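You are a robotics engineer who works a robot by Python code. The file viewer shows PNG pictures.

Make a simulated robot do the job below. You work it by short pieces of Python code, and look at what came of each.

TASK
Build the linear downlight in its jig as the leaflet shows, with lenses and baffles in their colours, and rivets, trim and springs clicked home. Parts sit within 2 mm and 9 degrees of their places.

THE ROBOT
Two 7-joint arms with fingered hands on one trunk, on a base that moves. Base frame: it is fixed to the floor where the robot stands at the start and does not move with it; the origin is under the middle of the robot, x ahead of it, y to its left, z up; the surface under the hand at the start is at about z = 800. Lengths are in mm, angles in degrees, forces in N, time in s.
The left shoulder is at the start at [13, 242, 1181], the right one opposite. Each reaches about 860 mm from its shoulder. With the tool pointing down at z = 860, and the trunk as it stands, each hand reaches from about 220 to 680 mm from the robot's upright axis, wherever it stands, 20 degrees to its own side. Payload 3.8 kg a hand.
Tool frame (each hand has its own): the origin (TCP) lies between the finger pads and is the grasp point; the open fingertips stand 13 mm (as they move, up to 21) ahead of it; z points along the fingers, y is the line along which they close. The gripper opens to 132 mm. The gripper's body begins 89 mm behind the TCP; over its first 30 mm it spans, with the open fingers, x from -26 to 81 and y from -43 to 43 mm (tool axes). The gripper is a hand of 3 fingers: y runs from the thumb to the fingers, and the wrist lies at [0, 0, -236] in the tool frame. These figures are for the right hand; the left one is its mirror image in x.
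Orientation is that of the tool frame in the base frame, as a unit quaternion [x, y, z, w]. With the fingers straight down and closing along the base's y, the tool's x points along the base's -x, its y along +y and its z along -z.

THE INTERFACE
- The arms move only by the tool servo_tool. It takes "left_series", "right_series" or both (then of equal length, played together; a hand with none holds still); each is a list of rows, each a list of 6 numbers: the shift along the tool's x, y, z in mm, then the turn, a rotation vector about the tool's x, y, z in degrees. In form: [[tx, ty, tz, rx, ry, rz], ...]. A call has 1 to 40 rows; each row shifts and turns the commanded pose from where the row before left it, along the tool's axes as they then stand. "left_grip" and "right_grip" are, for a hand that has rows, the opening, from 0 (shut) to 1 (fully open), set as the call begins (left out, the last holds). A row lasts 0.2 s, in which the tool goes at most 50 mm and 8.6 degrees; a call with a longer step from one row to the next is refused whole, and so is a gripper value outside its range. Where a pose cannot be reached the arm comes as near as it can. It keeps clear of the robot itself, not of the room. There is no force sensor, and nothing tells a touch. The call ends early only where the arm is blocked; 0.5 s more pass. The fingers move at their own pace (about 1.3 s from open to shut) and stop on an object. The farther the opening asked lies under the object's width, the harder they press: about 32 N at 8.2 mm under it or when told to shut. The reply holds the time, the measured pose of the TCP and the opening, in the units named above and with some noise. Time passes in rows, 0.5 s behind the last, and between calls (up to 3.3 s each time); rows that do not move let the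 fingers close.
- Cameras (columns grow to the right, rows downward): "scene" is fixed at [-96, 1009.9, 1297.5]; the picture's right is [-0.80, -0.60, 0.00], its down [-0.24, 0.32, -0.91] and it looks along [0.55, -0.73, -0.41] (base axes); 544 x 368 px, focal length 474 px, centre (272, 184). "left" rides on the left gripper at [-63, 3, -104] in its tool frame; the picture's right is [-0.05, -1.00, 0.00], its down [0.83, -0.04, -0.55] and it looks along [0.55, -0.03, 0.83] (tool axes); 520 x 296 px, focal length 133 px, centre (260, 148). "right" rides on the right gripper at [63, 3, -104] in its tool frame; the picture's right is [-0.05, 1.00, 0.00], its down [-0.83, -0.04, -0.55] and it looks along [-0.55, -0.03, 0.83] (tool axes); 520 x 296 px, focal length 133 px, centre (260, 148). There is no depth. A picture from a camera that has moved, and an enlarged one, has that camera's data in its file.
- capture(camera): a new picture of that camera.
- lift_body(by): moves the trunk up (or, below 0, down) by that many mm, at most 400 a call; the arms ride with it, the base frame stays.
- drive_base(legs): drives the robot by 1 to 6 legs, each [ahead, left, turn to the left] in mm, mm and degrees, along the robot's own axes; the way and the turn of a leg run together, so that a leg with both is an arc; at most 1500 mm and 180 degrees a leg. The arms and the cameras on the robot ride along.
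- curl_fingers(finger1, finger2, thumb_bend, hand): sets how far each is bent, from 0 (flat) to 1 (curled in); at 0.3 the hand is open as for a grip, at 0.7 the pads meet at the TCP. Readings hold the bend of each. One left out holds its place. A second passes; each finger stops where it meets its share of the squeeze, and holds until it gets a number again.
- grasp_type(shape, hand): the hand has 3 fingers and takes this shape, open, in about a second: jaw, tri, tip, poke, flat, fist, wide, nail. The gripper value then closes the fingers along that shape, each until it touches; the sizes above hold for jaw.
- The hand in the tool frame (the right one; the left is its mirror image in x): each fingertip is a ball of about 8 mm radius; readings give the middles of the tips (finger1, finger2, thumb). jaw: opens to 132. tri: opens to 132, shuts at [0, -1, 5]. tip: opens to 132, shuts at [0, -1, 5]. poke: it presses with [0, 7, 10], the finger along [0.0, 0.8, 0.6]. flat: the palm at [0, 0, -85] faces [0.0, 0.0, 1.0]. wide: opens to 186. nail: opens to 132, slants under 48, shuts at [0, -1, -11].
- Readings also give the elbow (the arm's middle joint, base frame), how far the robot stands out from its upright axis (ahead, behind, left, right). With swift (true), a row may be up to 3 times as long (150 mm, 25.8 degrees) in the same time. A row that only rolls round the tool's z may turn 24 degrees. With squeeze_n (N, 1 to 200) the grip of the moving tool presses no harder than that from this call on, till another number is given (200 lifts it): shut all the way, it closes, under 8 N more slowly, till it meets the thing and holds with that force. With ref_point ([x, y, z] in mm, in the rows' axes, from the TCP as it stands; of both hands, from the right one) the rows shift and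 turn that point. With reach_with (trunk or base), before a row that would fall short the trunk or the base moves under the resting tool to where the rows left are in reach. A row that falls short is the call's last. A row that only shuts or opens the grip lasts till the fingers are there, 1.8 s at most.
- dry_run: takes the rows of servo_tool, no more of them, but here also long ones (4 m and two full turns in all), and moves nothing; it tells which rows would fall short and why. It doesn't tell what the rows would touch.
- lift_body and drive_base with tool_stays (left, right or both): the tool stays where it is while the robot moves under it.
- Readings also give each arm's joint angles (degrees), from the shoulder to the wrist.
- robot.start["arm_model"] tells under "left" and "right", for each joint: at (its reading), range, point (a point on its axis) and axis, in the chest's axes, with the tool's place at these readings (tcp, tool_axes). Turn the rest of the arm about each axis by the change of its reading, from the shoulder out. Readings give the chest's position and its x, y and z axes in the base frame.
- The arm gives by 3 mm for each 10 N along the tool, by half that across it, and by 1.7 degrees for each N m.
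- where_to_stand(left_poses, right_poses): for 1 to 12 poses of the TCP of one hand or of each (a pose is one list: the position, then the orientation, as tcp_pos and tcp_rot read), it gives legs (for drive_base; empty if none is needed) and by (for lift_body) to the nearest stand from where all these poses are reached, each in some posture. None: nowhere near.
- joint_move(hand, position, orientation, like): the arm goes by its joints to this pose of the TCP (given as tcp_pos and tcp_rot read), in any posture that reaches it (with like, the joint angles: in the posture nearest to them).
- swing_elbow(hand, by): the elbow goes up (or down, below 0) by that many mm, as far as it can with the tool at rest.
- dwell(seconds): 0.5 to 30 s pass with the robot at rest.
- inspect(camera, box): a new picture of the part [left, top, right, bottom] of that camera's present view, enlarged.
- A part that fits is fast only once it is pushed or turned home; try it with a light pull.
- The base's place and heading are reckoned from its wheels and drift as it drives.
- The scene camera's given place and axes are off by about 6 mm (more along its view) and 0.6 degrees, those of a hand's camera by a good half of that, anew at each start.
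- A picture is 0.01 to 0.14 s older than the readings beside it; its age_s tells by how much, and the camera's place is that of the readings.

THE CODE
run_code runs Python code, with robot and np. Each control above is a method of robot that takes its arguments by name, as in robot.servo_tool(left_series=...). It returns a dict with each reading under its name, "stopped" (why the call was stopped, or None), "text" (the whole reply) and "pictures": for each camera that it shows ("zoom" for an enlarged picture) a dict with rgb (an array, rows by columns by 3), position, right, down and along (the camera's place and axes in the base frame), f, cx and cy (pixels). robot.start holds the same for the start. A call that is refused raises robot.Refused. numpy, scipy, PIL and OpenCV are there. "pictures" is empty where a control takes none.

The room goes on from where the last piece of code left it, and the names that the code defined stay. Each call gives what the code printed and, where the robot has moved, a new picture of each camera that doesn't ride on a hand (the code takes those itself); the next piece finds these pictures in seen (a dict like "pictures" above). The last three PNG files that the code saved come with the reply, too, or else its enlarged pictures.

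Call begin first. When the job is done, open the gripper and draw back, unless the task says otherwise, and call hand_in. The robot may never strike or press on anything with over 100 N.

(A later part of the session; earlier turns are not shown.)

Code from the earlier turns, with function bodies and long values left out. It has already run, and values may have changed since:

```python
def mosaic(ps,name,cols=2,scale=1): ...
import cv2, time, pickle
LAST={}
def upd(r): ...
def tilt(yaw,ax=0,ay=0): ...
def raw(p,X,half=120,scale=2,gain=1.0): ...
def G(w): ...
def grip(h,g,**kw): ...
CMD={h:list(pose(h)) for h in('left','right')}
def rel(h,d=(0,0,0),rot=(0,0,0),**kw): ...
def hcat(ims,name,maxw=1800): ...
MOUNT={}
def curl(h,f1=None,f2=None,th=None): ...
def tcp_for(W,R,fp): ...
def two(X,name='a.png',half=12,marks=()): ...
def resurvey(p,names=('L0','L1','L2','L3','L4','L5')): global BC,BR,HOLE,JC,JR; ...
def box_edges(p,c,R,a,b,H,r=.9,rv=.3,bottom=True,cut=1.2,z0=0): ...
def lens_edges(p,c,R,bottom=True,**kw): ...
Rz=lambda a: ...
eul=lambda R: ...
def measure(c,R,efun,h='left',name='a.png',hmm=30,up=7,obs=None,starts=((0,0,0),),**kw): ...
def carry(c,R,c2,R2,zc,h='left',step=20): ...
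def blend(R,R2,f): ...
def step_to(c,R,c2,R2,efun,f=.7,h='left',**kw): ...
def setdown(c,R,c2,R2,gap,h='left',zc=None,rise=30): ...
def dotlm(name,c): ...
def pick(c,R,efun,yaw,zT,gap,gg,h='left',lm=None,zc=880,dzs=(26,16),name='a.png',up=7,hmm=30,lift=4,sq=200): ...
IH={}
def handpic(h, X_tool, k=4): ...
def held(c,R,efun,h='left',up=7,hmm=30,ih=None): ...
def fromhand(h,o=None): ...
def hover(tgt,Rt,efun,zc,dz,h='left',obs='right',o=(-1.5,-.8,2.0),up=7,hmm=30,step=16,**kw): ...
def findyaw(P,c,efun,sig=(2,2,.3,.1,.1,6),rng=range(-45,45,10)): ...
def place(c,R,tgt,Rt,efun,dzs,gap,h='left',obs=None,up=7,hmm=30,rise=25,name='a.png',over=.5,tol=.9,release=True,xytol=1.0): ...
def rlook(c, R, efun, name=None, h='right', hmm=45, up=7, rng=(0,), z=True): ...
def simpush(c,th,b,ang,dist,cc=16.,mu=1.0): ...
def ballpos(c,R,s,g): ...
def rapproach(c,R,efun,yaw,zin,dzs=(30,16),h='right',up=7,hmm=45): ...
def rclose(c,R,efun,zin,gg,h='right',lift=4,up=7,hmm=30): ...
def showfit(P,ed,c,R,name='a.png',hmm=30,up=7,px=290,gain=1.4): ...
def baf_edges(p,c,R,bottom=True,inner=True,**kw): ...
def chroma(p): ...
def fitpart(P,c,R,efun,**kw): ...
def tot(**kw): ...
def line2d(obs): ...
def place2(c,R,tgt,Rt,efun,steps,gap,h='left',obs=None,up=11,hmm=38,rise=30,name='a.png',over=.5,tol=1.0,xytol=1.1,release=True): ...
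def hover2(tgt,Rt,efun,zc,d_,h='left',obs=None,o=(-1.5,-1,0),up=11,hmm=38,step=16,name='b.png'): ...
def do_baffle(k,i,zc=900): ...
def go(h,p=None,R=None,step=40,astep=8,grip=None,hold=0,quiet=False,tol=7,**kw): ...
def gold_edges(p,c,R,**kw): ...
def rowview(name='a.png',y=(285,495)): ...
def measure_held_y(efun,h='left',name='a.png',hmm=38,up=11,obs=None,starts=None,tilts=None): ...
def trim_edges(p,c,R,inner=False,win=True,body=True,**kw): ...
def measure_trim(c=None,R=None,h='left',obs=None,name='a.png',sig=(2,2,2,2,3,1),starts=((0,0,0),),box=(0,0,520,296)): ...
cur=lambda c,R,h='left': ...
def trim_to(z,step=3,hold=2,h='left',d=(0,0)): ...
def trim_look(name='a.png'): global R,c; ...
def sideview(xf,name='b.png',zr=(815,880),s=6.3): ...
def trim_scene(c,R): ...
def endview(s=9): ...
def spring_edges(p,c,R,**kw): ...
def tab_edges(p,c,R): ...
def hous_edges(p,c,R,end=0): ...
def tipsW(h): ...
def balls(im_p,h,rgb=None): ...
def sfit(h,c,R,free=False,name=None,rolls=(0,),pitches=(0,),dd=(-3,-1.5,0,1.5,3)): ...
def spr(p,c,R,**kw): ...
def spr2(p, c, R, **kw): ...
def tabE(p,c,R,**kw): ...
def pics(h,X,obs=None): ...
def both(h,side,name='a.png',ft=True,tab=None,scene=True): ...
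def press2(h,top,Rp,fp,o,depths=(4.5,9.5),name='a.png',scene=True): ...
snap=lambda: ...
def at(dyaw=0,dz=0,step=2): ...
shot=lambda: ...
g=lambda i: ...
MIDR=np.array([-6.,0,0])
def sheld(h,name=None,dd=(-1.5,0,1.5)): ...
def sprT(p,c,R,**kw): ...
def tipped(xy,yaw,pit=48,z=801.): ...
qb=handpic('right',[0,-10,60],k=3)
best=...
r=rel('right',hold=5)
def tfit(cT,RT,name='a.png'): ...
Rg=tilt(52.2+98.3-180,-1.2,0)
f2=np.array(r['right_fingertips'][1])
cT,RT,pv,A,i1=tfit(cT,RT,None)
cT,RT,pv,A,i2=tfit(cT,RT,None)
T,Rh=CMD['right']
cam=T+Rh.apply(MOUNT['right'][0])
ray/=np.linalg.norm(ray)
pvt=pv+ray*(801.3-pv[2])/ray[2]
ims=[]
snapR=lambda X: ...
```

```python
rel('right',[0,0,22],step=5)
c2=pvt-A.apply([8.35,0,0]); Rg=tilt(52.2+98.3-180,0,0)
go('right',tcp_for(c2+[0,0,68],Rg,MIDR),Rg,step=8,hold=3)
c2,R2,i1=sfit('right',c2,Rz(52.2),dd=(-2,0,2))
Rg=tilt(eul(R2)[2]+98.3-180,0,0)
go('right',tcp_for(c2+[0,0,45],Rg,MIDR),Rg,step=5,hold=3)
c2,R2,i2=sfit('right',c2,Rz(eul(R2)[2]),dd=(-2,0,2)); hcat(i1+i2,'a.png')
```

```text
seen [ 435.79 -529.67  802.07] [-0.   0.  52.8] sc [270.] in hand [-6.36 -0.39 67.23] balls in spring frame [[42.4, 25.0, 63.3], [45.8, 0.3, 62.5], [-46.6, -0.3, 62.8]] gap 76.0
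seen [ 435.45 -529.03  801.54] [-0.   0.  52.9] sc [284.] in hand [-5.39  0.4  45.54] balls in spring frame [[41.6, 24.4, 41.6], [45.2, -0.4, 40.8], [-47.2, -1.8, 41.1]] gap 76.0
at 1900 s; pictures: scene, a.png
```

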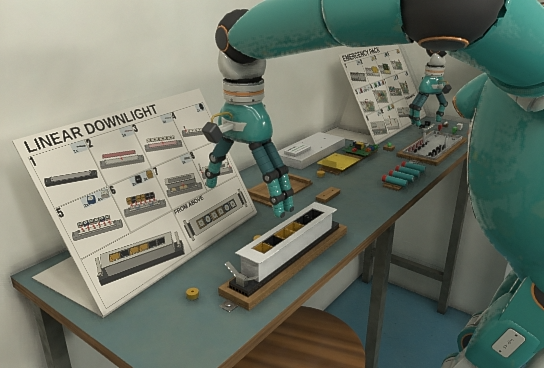

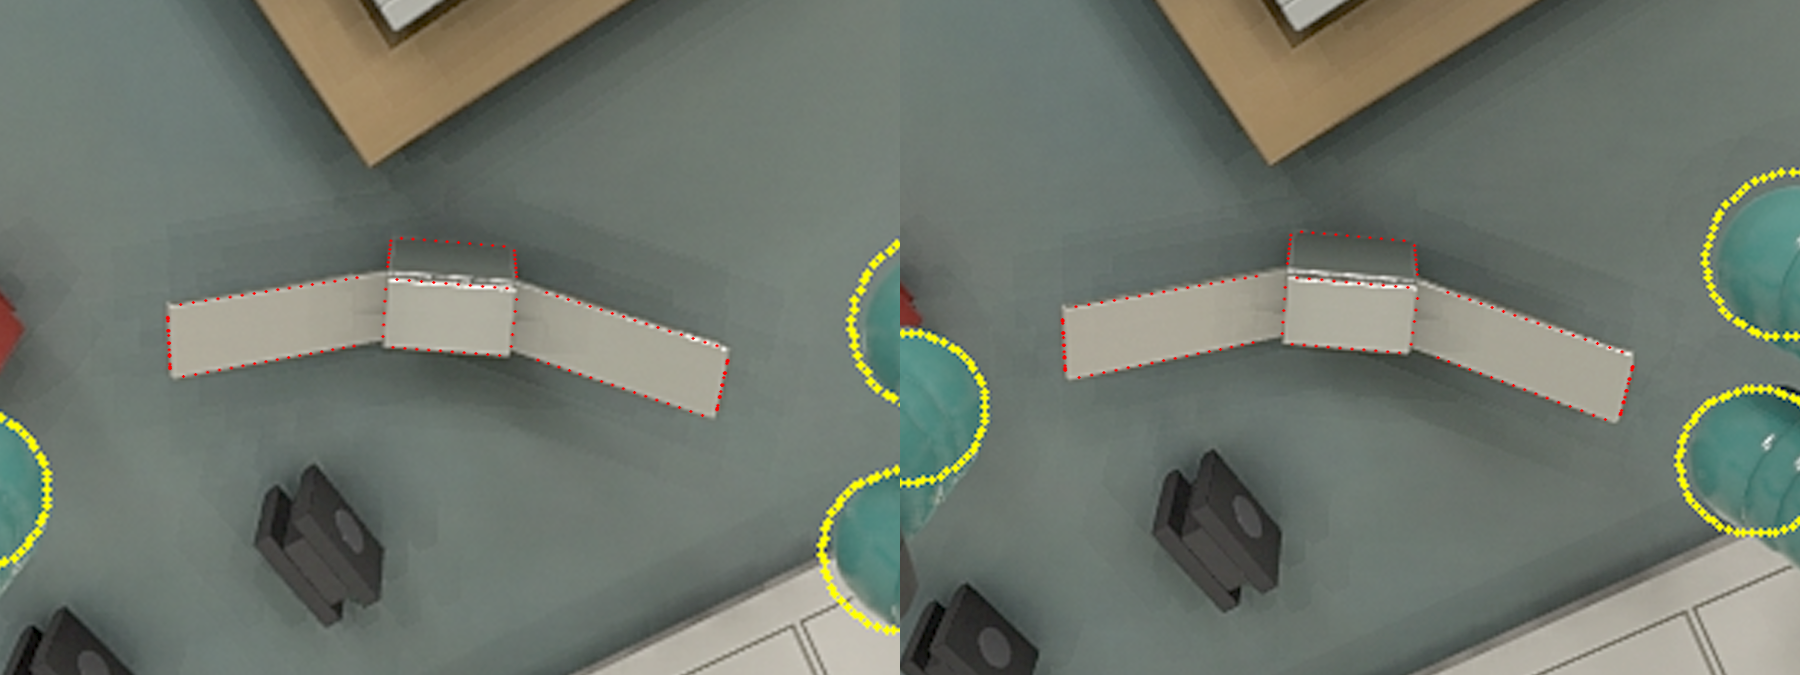

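```python
print(LAST['right_bend'],LAST['right_fingertips'])
for b in (.47,.48,.49,.50,.51,.52):
    r=curl('right',f2=b,th=b); print(b,r['right_bend'],r['right_fingertips'],r['right_finger_gap'])
r=curl('right',f2=.45,th=.45); print(r['right_bend'],r['right_fingertips'])
r=curl('right',f2=.47,th=.47); print(r['right_bend'],r['right_fingertips'])
```

```text
[0.47, 0.47, 0.47] [[12.8, 45.0, 3.9], [-12.2, 45.1, 4.7], [-0.4, -46.6, 4.4]]
0.47 [0.47, 0.47, 0.47] [[12.8, 45.0, 3.9], [-12.2, 45.1, 4.7], [-0.4, -46.6, 4.4]] 78.7
0.48 [0.47, 0.48, 0.47] [[12.8, 45.0, 3.9], [-11.5, 45.0, 4.7], [-0.3, -45.6, 3.9]] 77.1
0.49 [0.47, 0.49, 0.49] [[12.8, 45.0, 3.9], [-12.4, 43.0, 5.3], [-0.5, -43.2, 3.2]] 75.8
0.5 [0.47, 0.5, 0.5] [[12.8, 45.0, 3.9], [-12.5, 40.7, 5.0], [0.5, -41.8, 4.1]] 73.8
0.51 [0.47, 0.51, 0.51] [[12.8, 45.0, 3.9], [-11.9, 39.6, 4.6], [0.2, -40.0, 4.3]] 72.3
0.52 [0.47, 0.52, 0.52] [[12.8, 45.0, 3.9], [-12.4, 38.3, 4.8], [-0.1, -38.7, 3.5]] 70.4
[0.47, 0.45, 0.46] [[12.8, 45.0, 3.9], [-11.4, 49.0, 5.0], [-0.2, -49.8, 4.3]]
[0.47, 0.47, 0.46] [[12.8, 45.0, 3.9], [-11.9, 46.3, 5.1], [-0.4, -48.1, 3.7]]
at 1907 s; pictures: scene
```

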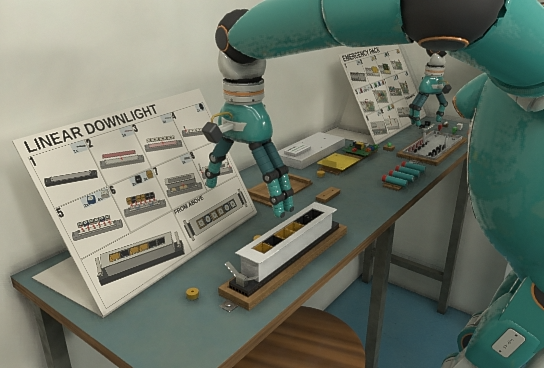

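```python
c2=np.array([435.55,-529.3,801.3]); R2=Rz(52.9); Rg=tilt(52.9+98.3-180,0,0)
go('right',tcp_for(c2+[0,0,28.3],Rg,MIDR+[0,-.3,0]),Rg,step=3,hold=3)
c2,R2,i1=sfit('right',c2,R2,dd=(-2,0,2))
curl('right',f2=.48,th=.48); curl('right',f2=.49,th=.485)
c2,R2,i2=sfit('right',c2,R2,dd=(-2,0,2)); hcat(i1+i2,'a.png')
```

```text
seen [ 435.79 -528.53  800.9 ] [-0.   0.  52.9] sc [283.] in hand [-5.84  0.49 28.7 ] balls in spring frame [[41.4, 24.8, 24.8], [46.2, 0.6, 23.6], [-48.9, -1.6, 25.0]] gap 79.2
seen [ 435.8  -528.5   800.93] [-0.1  0.  52.9] sc [253.] in hand [-5.84  0.52 28.67] balls in spring frame [[41.3, 24.8, 24.8], [43.2, 0.0, 23.6], [-47.3, -0.8, 24.3]] gap 77.7
at 1912 s; pictures: scene, a.png
```

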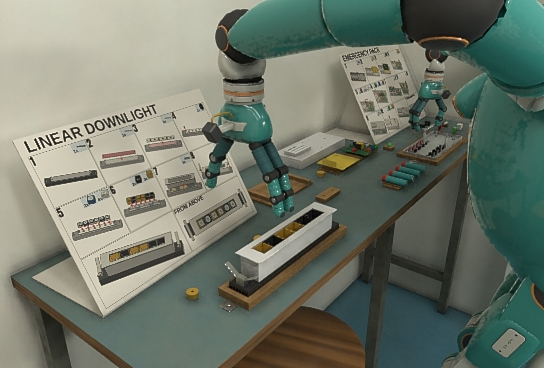

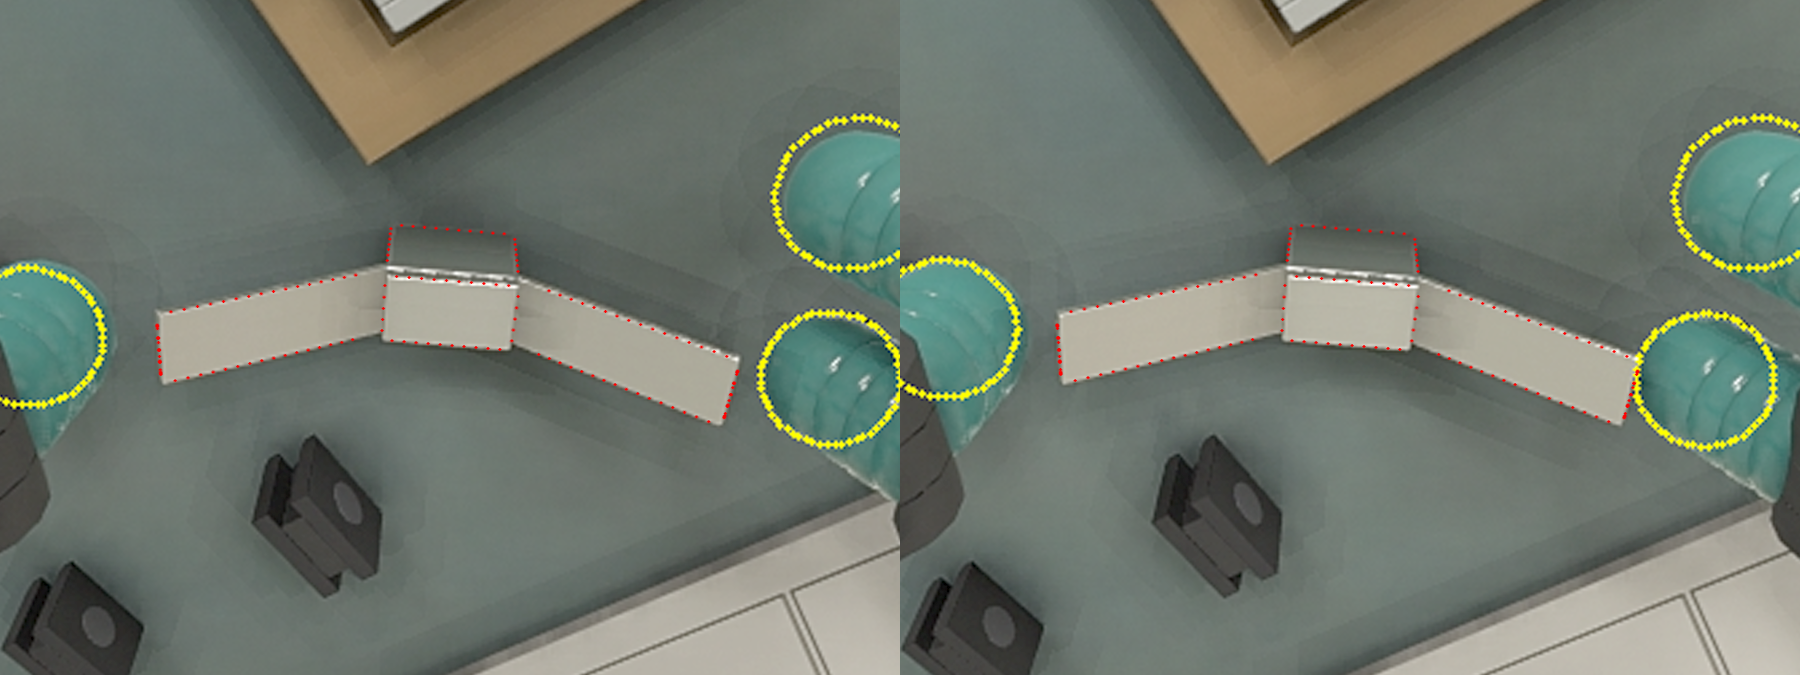

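```python
ims=[]
for f_,t_ in ((.495,.495),(.503,.505),(.508,.512)):
    r=curl('right',f2=f_,th=t_); print(f_,t_,r['right_bend'],r['right_fingertips'][1:])
    c2,R2,i1=sfit('right',c2,Rz(eul(R2)[2]),dd=(0,),free=True); ims+=i1
mosaic(ims,'a.png',cols=2,scale=.9)
```

```text
0.495 0.495 [0.47, 0.49, 0.49] [[-12.0, 43.3, 5.1], [0.7, -43.8, 4.6]]
seen [ 435.86 -528.76  800.88] [-1.1  0.9 52.7] sc [261.] in hand [-6.01  0.32 28.72] balls in spring frame [[41.0, 24.7, 25.9], [43.0, -0.0, 24.3], [-45.0, -0.3, 23.4]] gap 75.8
0.503 0.505 [0.47, 0.5, 0.5] [[-12.1, 41.3, 4.7], [0.0, -42.6, 3.8]]
seen [ 434.78 -528.72  802.59] [-1.3  3.9 50.5] sc [209.] in hand [-5.04 -0.16 27.01] balls in spring frame [[39.4, 25.3, 26.4], [40.5, 0.2, 25.1], [-44.1, -3.4, 20.2]] gap 74.3
0.508 0.512 [0.47, 0.5, 0.5] [[-12.1, 41.3, 4.7], [0.3, -41.1, 3.5]]
seen [ 435.24 -528.24  802.45] [-1.4  3.5 50.8] sc [202.] in hand [-5.22  0.48 27.15] balls in spring frame [[39.0, 25.1, 26.3], [39.9, 0.0, 24.9], [-43.3, -2.6, 21.0]] gap 72.8
at 1916 s; pictures: scene, a.png
```

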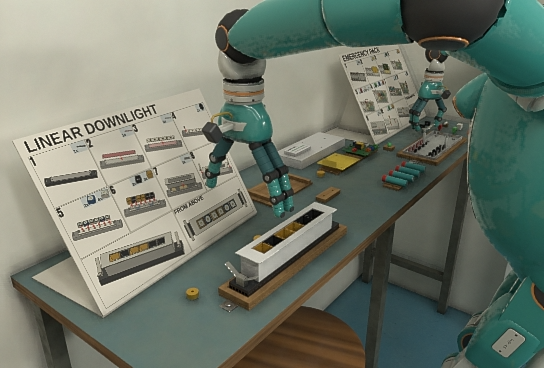

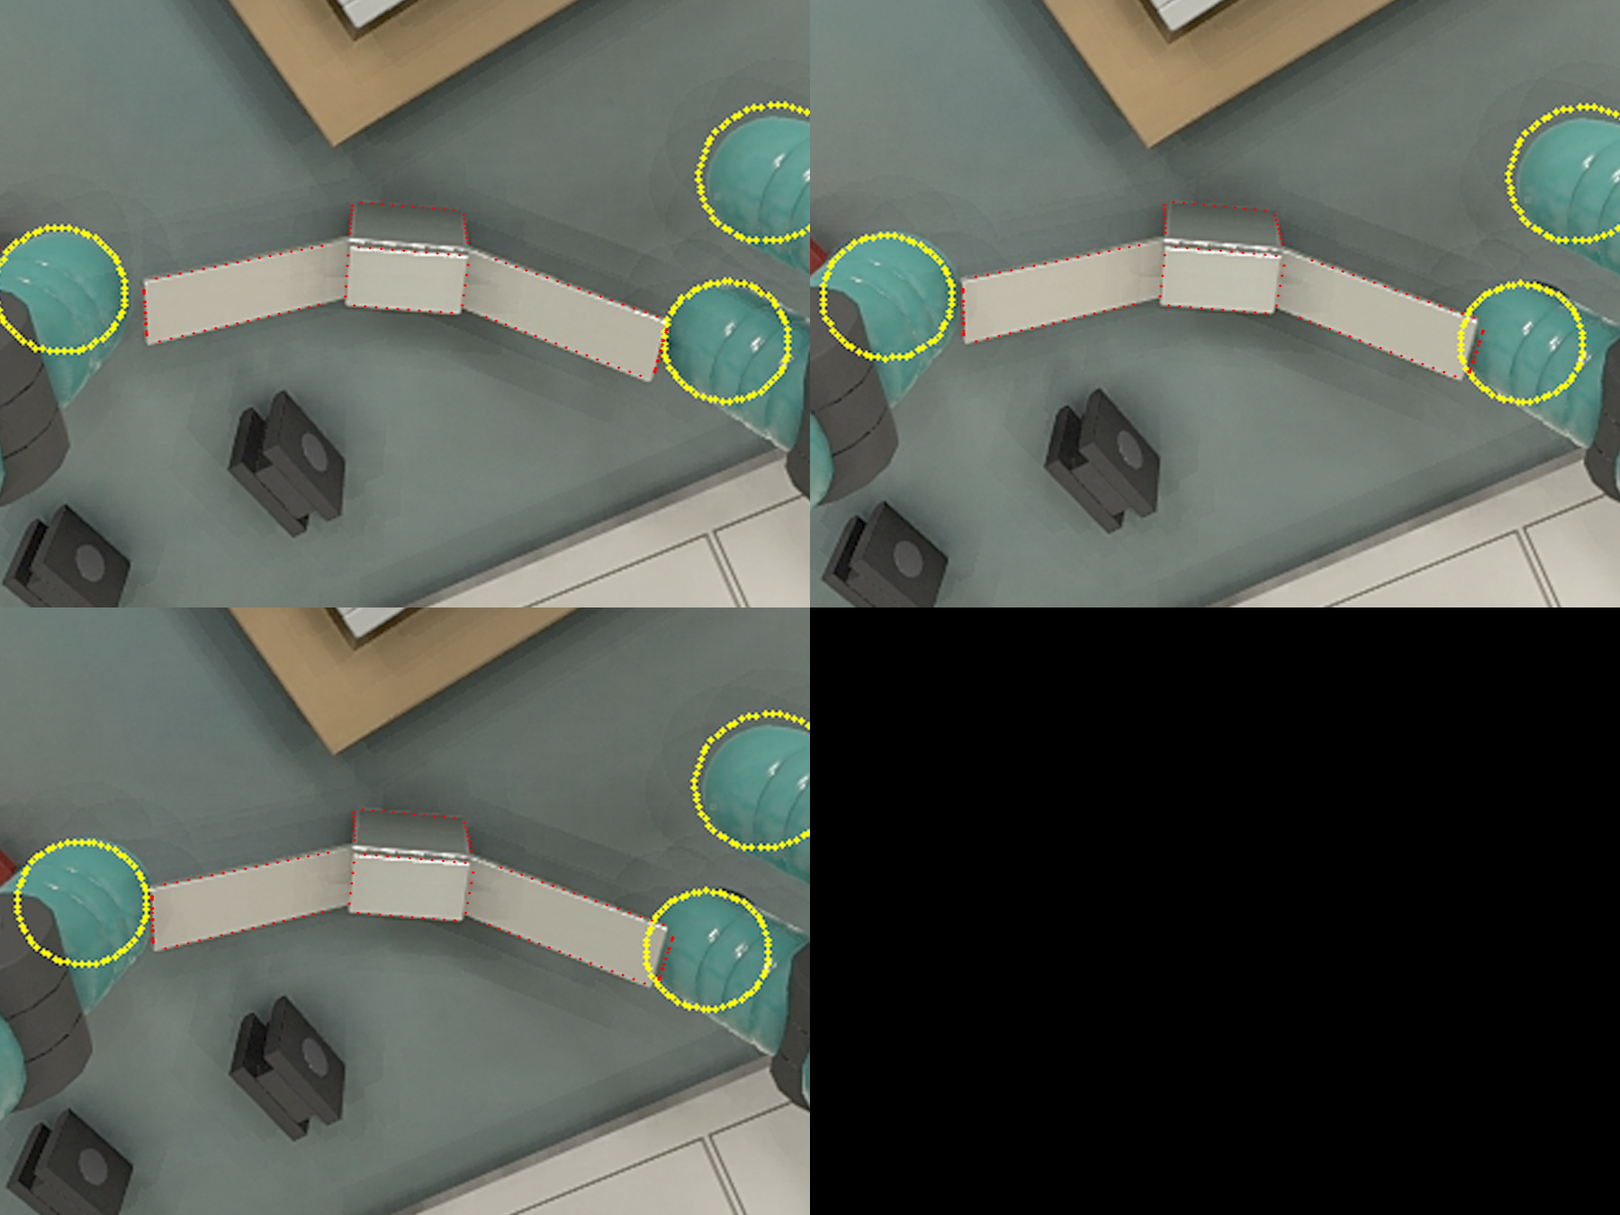

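```python
IH['right']=(np.array([-5.84,.5,28.7]),CMD['right'][1].inv()*Rz(52.9)); ims=[]
for f_,t_ in ((.514,.52),(.52,.528),(.527,.535)):
    r=curl('right',f2=f_,th=t_); print(f_,t_,r['right_bend'],r['right_fingertips'][1:])
    c2,R2,i1=sheld('right',dd=(0,)); ims+=i1
    if abs(eul(R2)[1])>4: break
mosaic(ims,'a.png',cols=2,scale=1)
```

```text
0.514 0.52 [0.47, 0.54, 0.54] [[-11.9, 34.2, 4.7], [0.9, -34.8, 3.3]]
held [ 433.8  -523.69  806.67] [ -5.4 -20.7  68.6] sc [150.] in hand [-1.76  3.77 22.93] [[12.8, 45.0, 3.9], [-11.8, 39.2, 4.7], [-0.2, -37.9, 4.0]]
at 1918 s; pictures: scene, a.png
```

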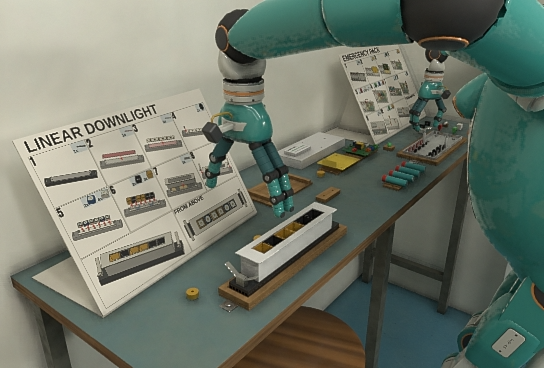

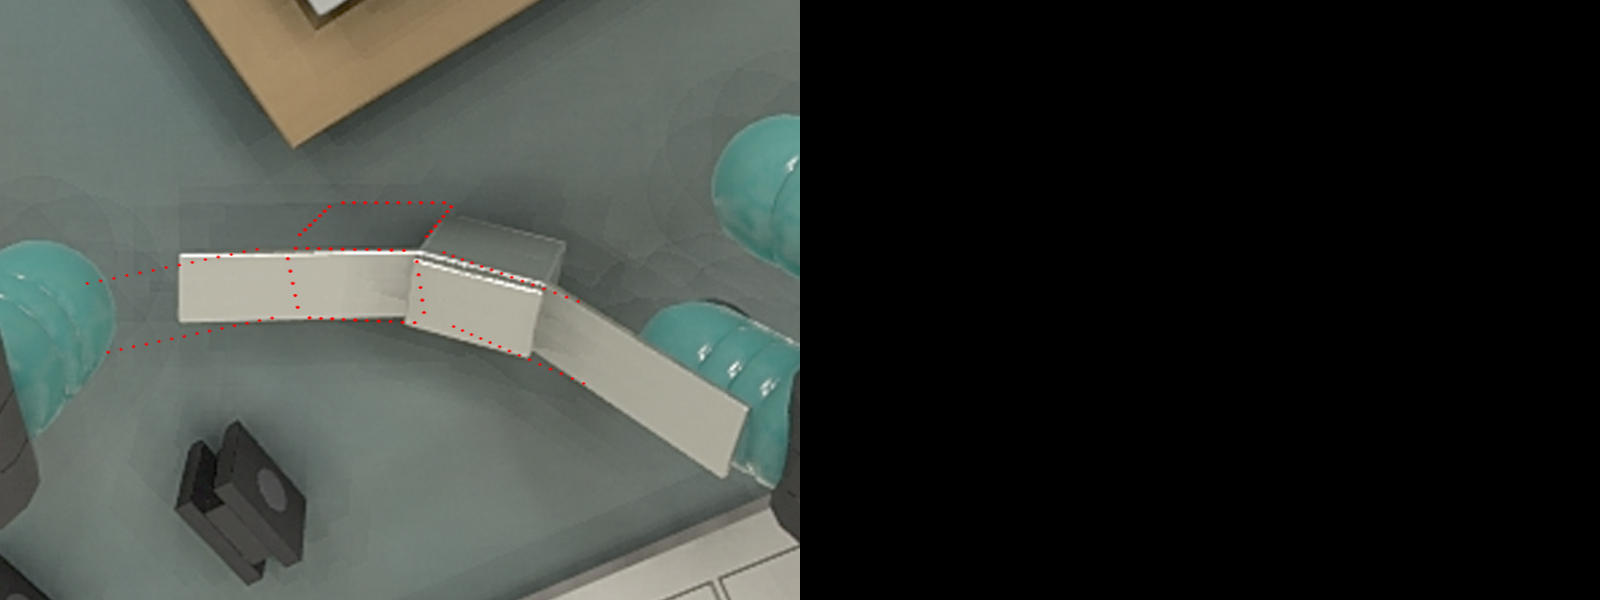

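```python
ims=[]; X=np.array([440,-523,820.])
for b in (.49,.46,.43,.40):
    r=curl('right',f2=b); ims.append(snapR(X))
print(r['right_fingertips']); hcat(ims,'a.png')
```

```text
[[12.8, 45.0, 3.9], [-12.3, 57.8, 6.2], [-0.7, -39.1, 3.3]]
at 1921 s; pictures: scene, a.png
```

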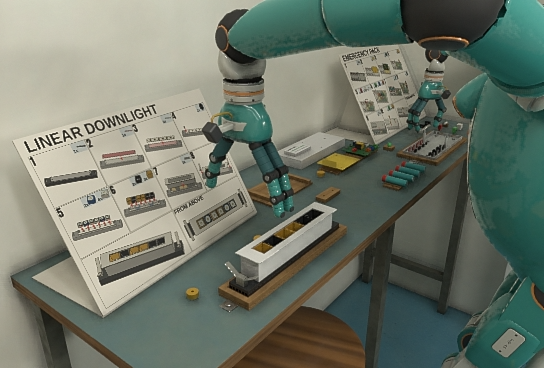

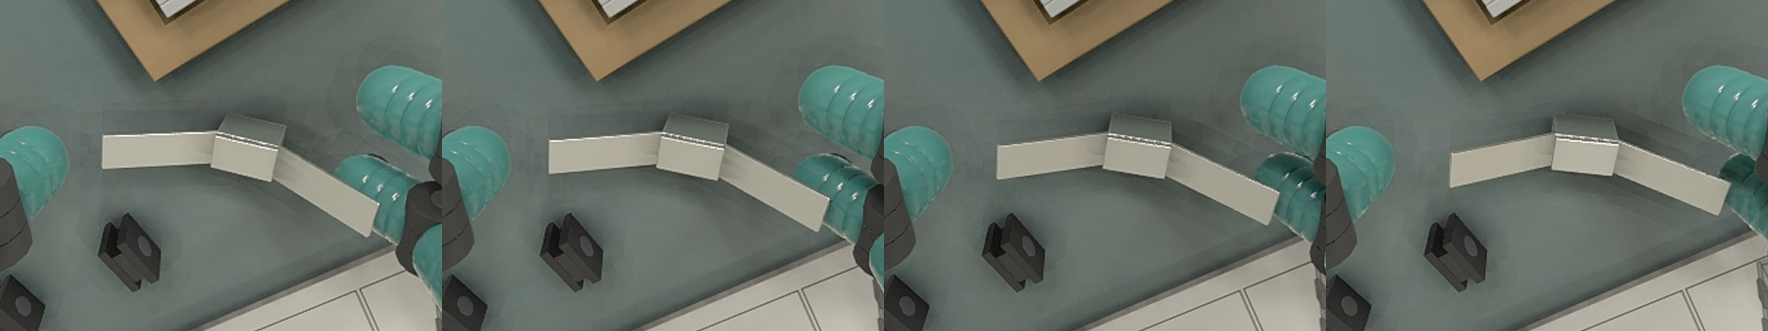

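```python
curl('right',f2=.37); rel('right',A.apply([3,0,0]),step=1.5,hold=1); rel('right',[0,0,22],step=3,hold=1)
c2=np.array([435.8,-528.5,801.])+A.apply([16,0,0])
go('right',tcp_for(c2+[0,0,50],Rg,MIDR),Rg,step=4,grip=G(78),hold=6)
fs=[sfit('right',c2+A.apply([dx,0,0]),Rz(yw),dd=(0,)) for dx,yw in ((0,52.9),)]
c2,R2,i1=fs[0]; c2,R2,i2=sfit('right',c2,Rz(eul(R2)[2]),dd=(-2,0,2),name='a.png')
```

```text
seen [ 445.68 -514.86  801.22] [-0.  0. 52.] sc [283.] in hand [-5.58  0.91 49.78] balls in spring frame [[42.6, 24.7, 45.1], [46.5, 1.3, 45.1], [-49.1, -2.2, 45.6]] gap 78.4
seen [ 445.59 -514.87  801.29] [-0.  0. 52.] sc [286.] in hand [-5.5   0.86 49.71] balls in spring frame [[42.7, 24.6, 45.0], [46.5, 1.2, 45.0], [-49.0, -2.3, 45.5]] gap 78.4
at 1928 s; pictures: scene, a.png
```

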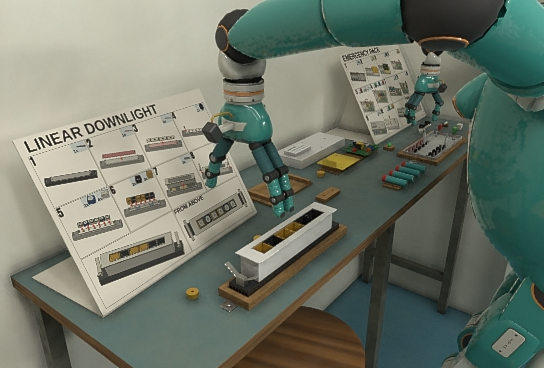

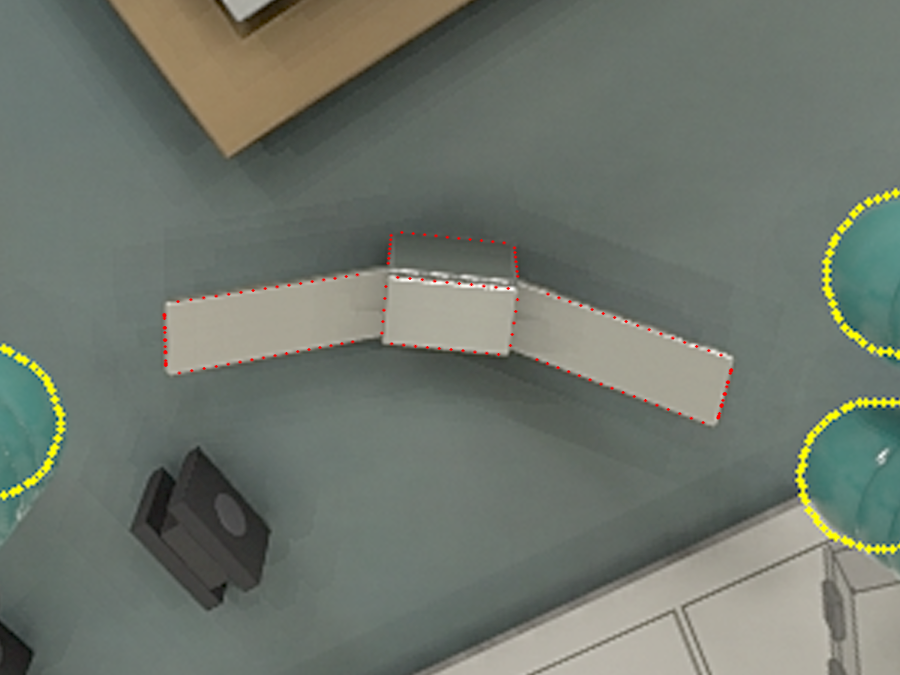

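```python
Rg=tilt(52.0+98.9-180,0,0); MIDc=np.array([-6.,-.5,0])
go('right',tcp_for(c2+[0,0,34],Rg,MIDc),Rg,step=4,hold=2)
c2a,R2,i0=sfit('right',c2,Rz(52),dd=(0,)); c2=(c2+c2a)/2
go('right',tcp_for(c2+[0,0,21],Rg,MIDc),Rg,step=3,hold=3)
c2,R2,i1=sfit('right',c2,Rz(52),dd=(-2,0,2))
for w in (74,70):
    grip('right',G(w),squeeze_n=4); r=rel('right',hold=3); print(w,r['right_finger_gap'],r['right_fingertips'])
c2,R2,i2=sfit('right',c2,Rz(52),dd=(0,)); hcat(i1+i2,'a.png')
```

```text
seen [ 445.43 -514.44  800.88] [-0.   0.  51.7] sc [284.] in hand [-5.66 -0.21 34.41] balls in spring frame [[43.7, 24.9, 29.7], [47.6, 1.6, 29.7], [-48.0, -1.9, 30.2]] gap 78.4
seen [ 445.15 -514.12  801.66] [-0.   0.  51.8] sc [290.] in hand [-5.43 -0.21 20.43] balls in spring frame [[43.7, 24.7, 15.8], [47.6, 1.3, 15.7], [-48.0, -2.1, 16.2]] gap 78.4
74 73.8 [[11.7, 44.8, 5.0], [-11.2, 45.6, 5.6], [-0.8, -46.5, 3.6]]
70 69.3 [[12.6, 41.3, 5.4], [-11.6, 43.7, 4.6], [0.2, -44.0, 3.6]]
seen [ 445.24 -514.09  801.46] [-0.   0.  51.7] sc [248.] in hand [-5.49 -0.14 20.62] balls in spring frame [[38.0, 24.4, 15.2], [44.2, 0.9, 16.0], [-44.2, -1.4, 17.0]] gap 69.3
at 1936 s; pictures: scene, a.png
```

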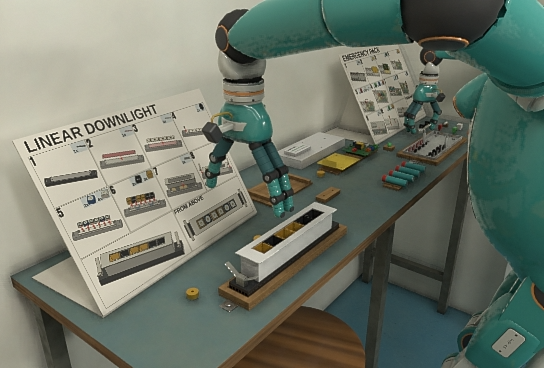

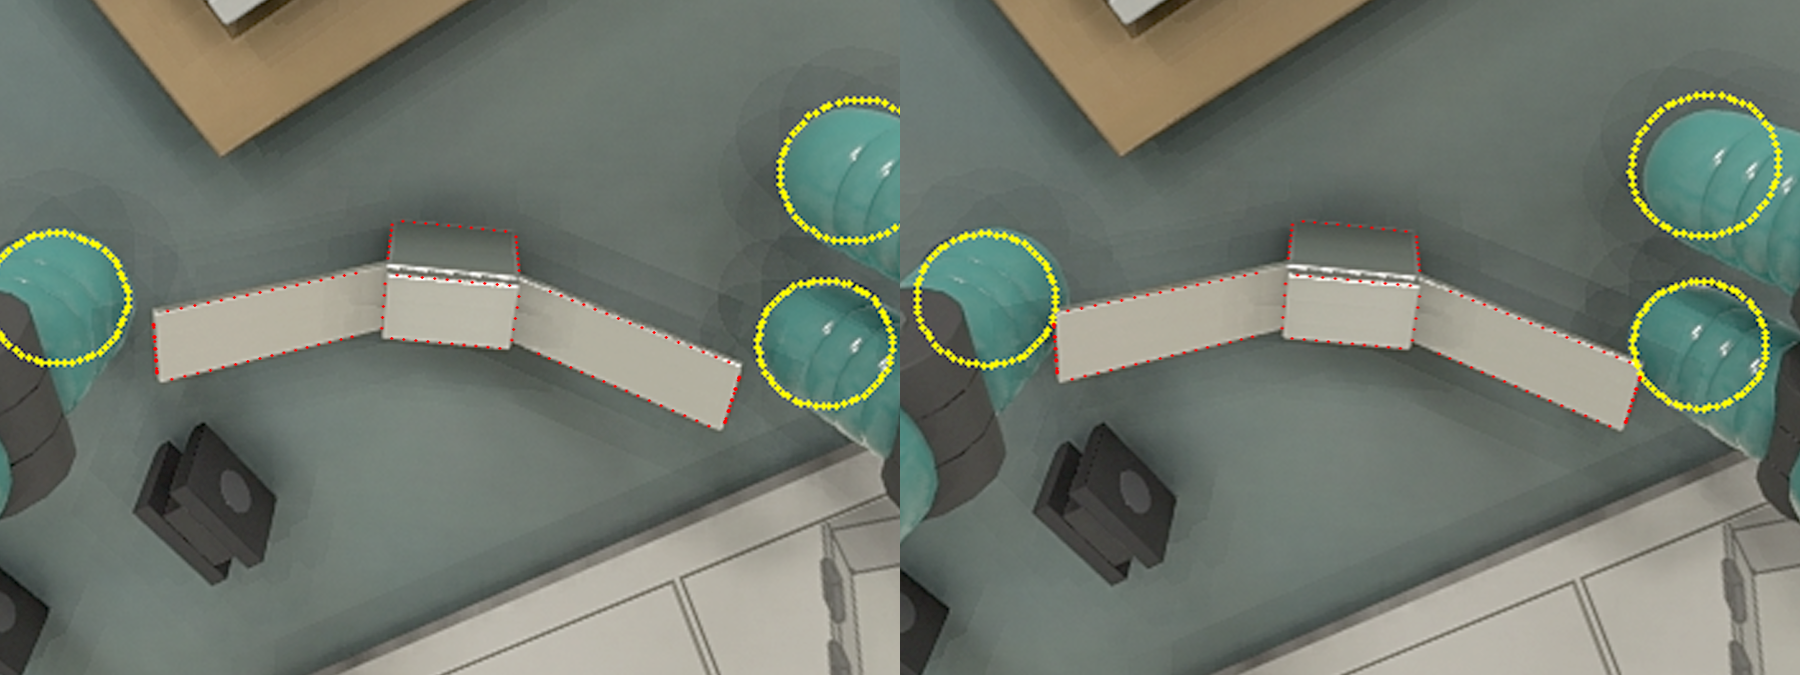

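```python
IH['right']=(np.array([-5.49,-.14,20.6]),CMD['right'][1].inv()*Rz(51.7)); ims=[]
for w in (66.6,63.3,60):
    grip('right',G(w),squeeze_n=4); r=rel('right',hold=3); print(w,r['right_finger_gap'],r['right_fingertips'])
    c2,R2,i1=sheld('right',dd=(0,)); ims+=i1
    if abs(eul(R2)[1])>4: break
mosaic(ims,'a.png',cols=2)
```

```text
66.6 66.6 [[12.3, 40.4, 5.0], [-11.3, 41.2, 5.2], [0.2, -42.3, 4.3]]
held [ 444.72 -513.99  802.73] [-1.5  1.1 51.2] sc [281.] in hand [-4.99 -0.3  19.36] [[12.3, 40.4, 5.0], [-11.3, 41.2, 5.2], [0.2, -42.3, 4.3]]
63.3 63.4 [[12.3, 40.4, 5.4], [-11.9, 40.6, 5.3], [-0.3, -40.8, 4.3]]
held [ 444.78 -513.83  802.79] [-1.4  1.1 51.1] sc [284.] in hand [-4.96 -0.13 19.3 ] [[12.3, 40.4, 5.4], [-11.9, 40.6, 5.3], [-0.3, -40.8, 4.3]]
60 59.8 [[12.4, 38.1, 5.3], [-12.0, 37.5, 5.7], [-0.8, -38.9, 4.4]]
held [ 444.94 -513.41  803.24] [-1.4  1.5 52.2] sc [279.] in hand [-4.9   0.31 18.85] [[12.4, 38.1, 5.3], [-12.0, 37.5, 5.7], [-0.8, -38.9, 4.4]]
at 1942 s; pictures: scene, a.png
```

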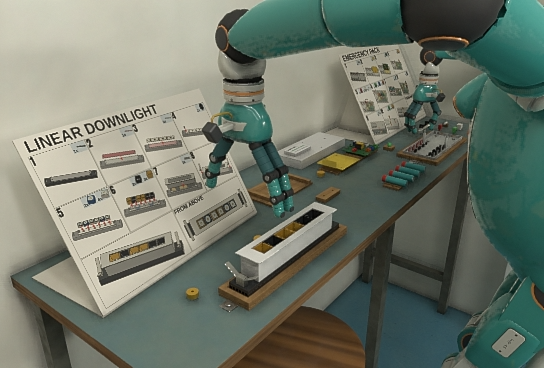

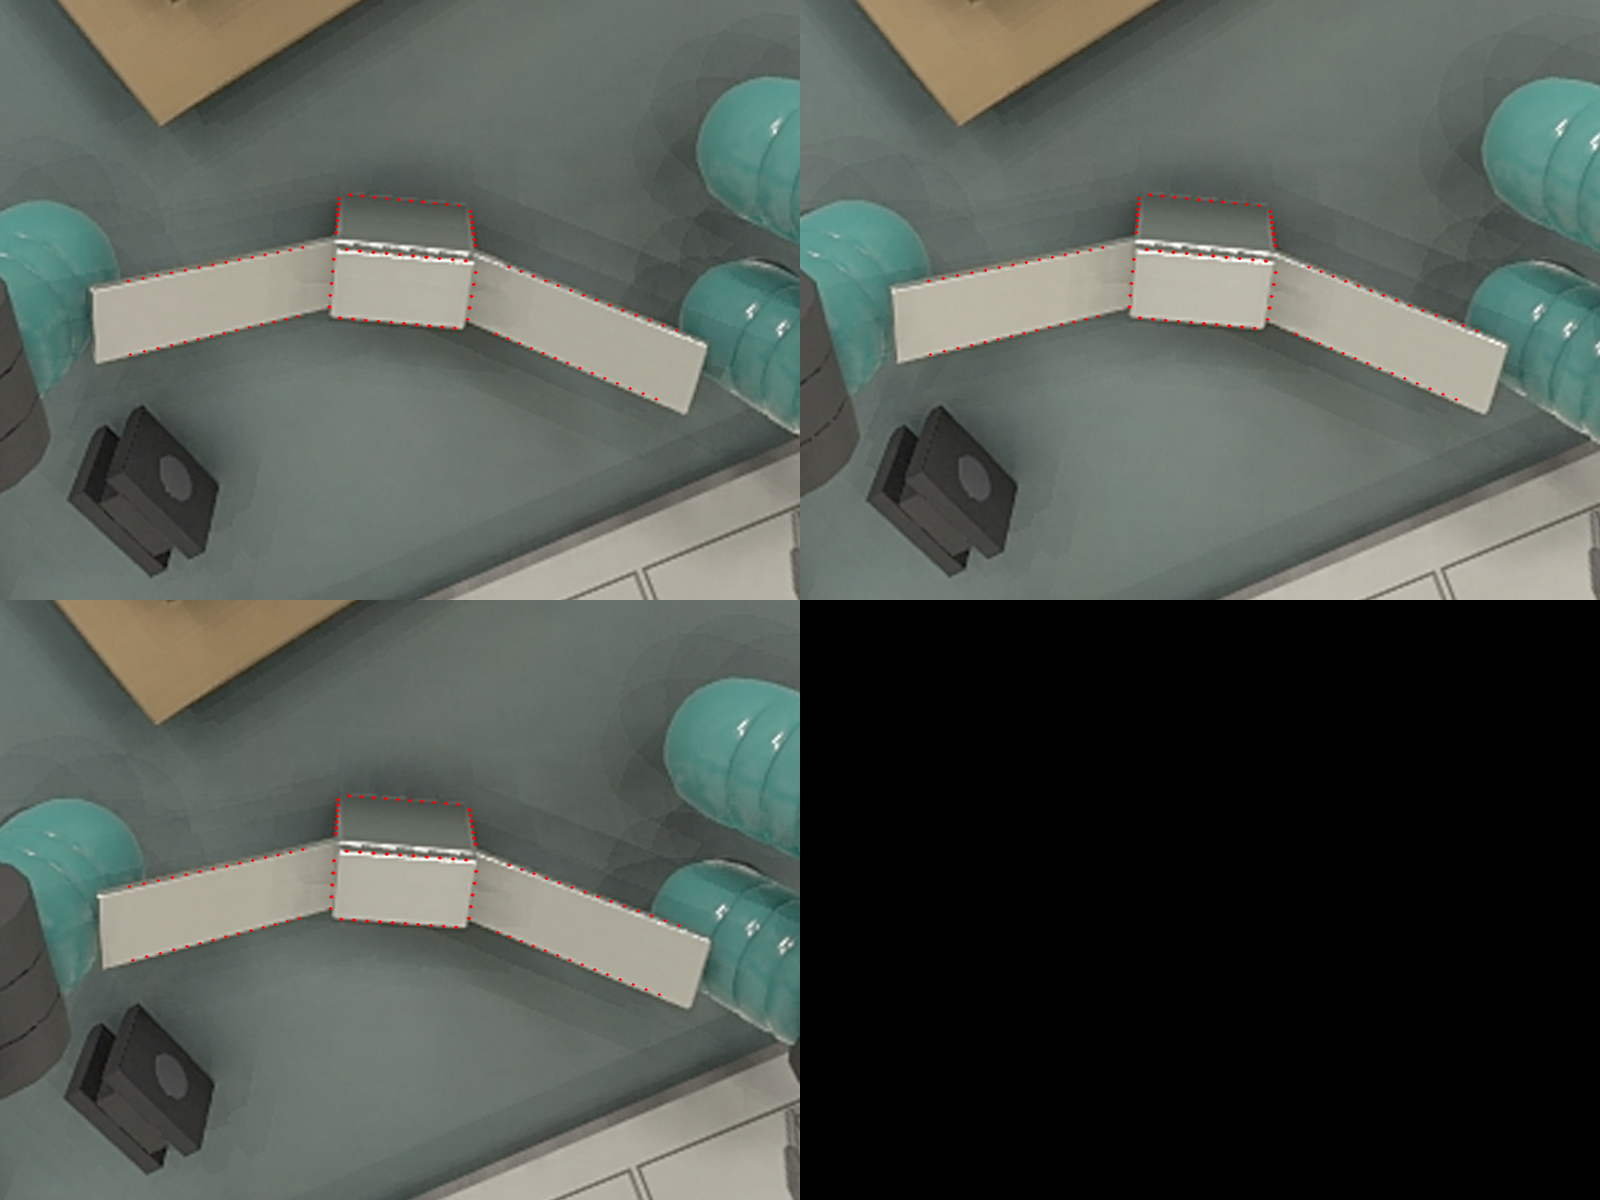

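```python
ims=[]
def sheld2(h,name=None):
    # tips visible: fit with tip edges, several starts
    upd(robot.dwell(seconds=.5)); T,Rh=CMD[h]; c,R=fromhand(h); q=handpic(h,IH[h][0]-[0,0,15],k=3)
    ray=c+[0,0,12]-np.array(q['position']); ray/=np.linalg.norm(ray)
    fs=[fitpart([q],c+ray*d+np.array(s),R,spr,sig=(2,2,2,1.5,1.5,3),ds=.7) for d in (0,2) for s in ((0,0,0),(0,0,-2),(0,0,-4),(0,0,2))]
    f=max(fs,key=lambda f:sum(f[3])); c,R=f[0],f[1]; IH[h]=(Rh.inv().apply(c-T),Rh.inv()*R)
    print('held',c.round(2),eul(R).round(1),'sc',np.round(f[3]),'in hand',IH[h][0].round(2),'balls',[R.inv().apply(t-c).round(1).tolist() for t in tipsW(h)][1:])
    return c,R,showfit([q],f[2],c,R,name,hmm=56,up=16,gain=1.6,px=400)
c2,R2,i1=sheld2('right'); ims+=i1
for dz in (3,3,4):
    rel('right',[0,0,dz],step=.75,hold=2); c2,R2,i1=sheld2('right'); ims+=i1
mosaic(ims,'a.png',cols=2)
```

```text
held [ 445.16 -514.3   802.1 ] [-1.7  4.7 49.9] sc [222.] in hand [-5.52 -0.36 19.98] balls [[37.1, 0.3, 17.4], [-39.9, -3.1, 12.3]]
held [ 447.06 -512.34  801.69] [-1.4 -2.5 52.6] sc [197.] in hand [-6.23  2.28 23.39] balls [[36.4, -1.0, 16.1], [-40.6, -1.0, 20.8]]
held [ 446.45 -511.36  805.58] [-0.2 -5.1 54.6] sc [196.] in hand [-5.22  2.84 22.51] balls [[36.6, -3.0, 13.6], [-40.2, -0.3, 21.8]]
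held [ 446.39 -511.36  809.75] [-0.3 -5.2 54.6] sc [203.] in hand [-5.16  2.81 22.34] balls [[36.6, -3.1, 13.4], [-40.2, -0.3, 21.6]]
at 1949 s; pictures: scene, a.png
```

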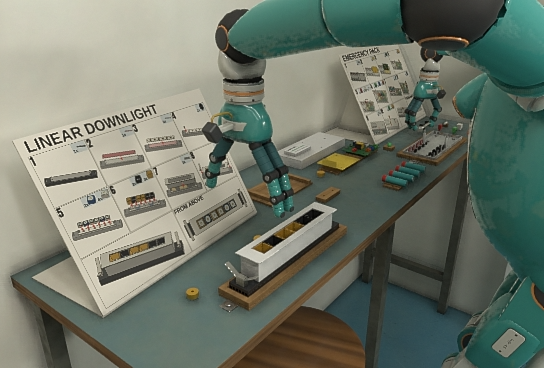

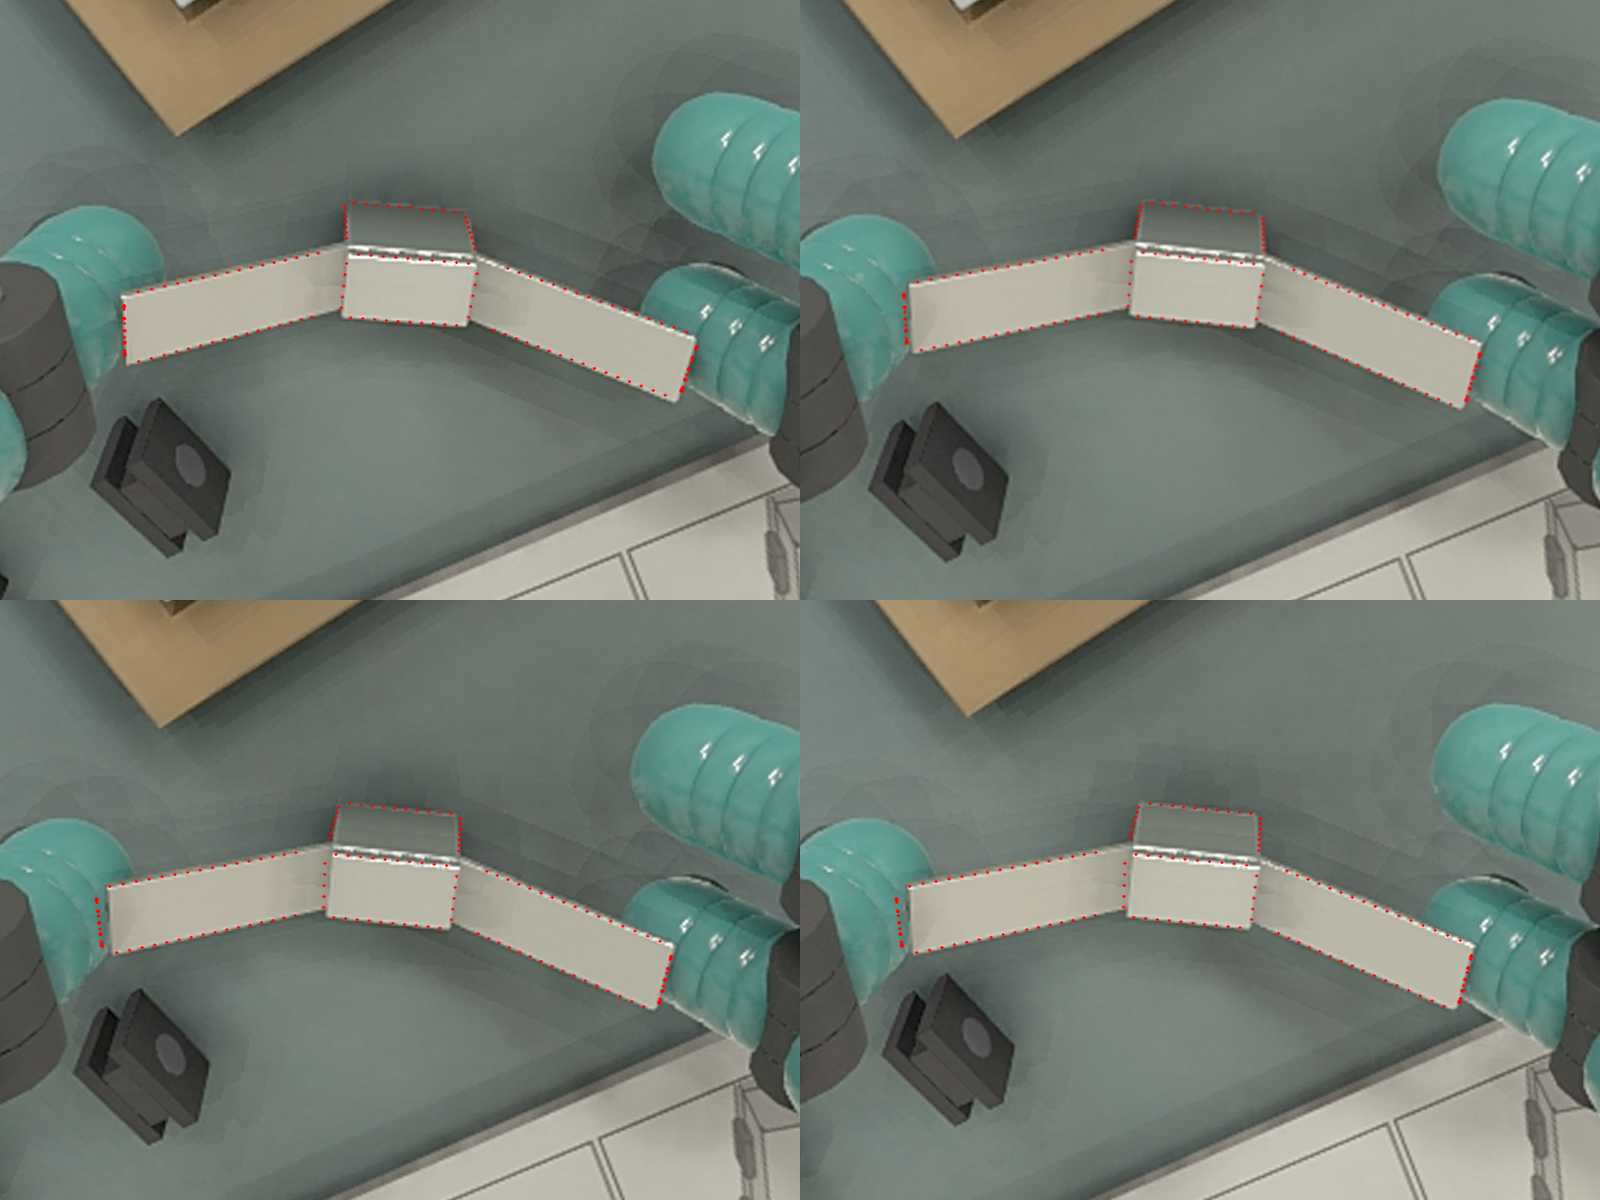

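```python
def hs(h='right'):
    upd(robot.dwell(seconds=.5)); q=handpic(h,[-5,2,8],k=3); return raw(q,CMD[h][0]+CMD[h][1].apply([-5,2,8]),200,1.5,1.5)
def ov(a,b): 
    ga,gb=[cv2.cvtColor(i,cv2.COLOR_RGB2GRAY) for i in (a,b)]; return np.dstack([ga,gb,gb])
I0=hs()
rel('right',[3,35,0],step=3,hold=1); I1=hs()
for d in ([8,-6,0],[-8,6,0],[0,12,0],[0,-12,0]): rel('right',d,step=10,hold=1,quiet=True)
rel('right',rot=(0,0,10),astep=3,hold=1); rel('right',rot=(0,0,-10),astep=3,hold=1); upd(robot.dwell(seconds=8))
I2=hs(); print(LAST['right_fingertips'],LAST['right_finger_gap'])
hcat([I2,ov(I0,I1),ov(I0,I2)],'a.png')
```

```text
[[12.4, 38.1, 5.3], [-12.0, 37.5, 5.7], [-0.8, -38.9, 4.4]] 60.0
at 1966 s; pictures: scene, a.png
```

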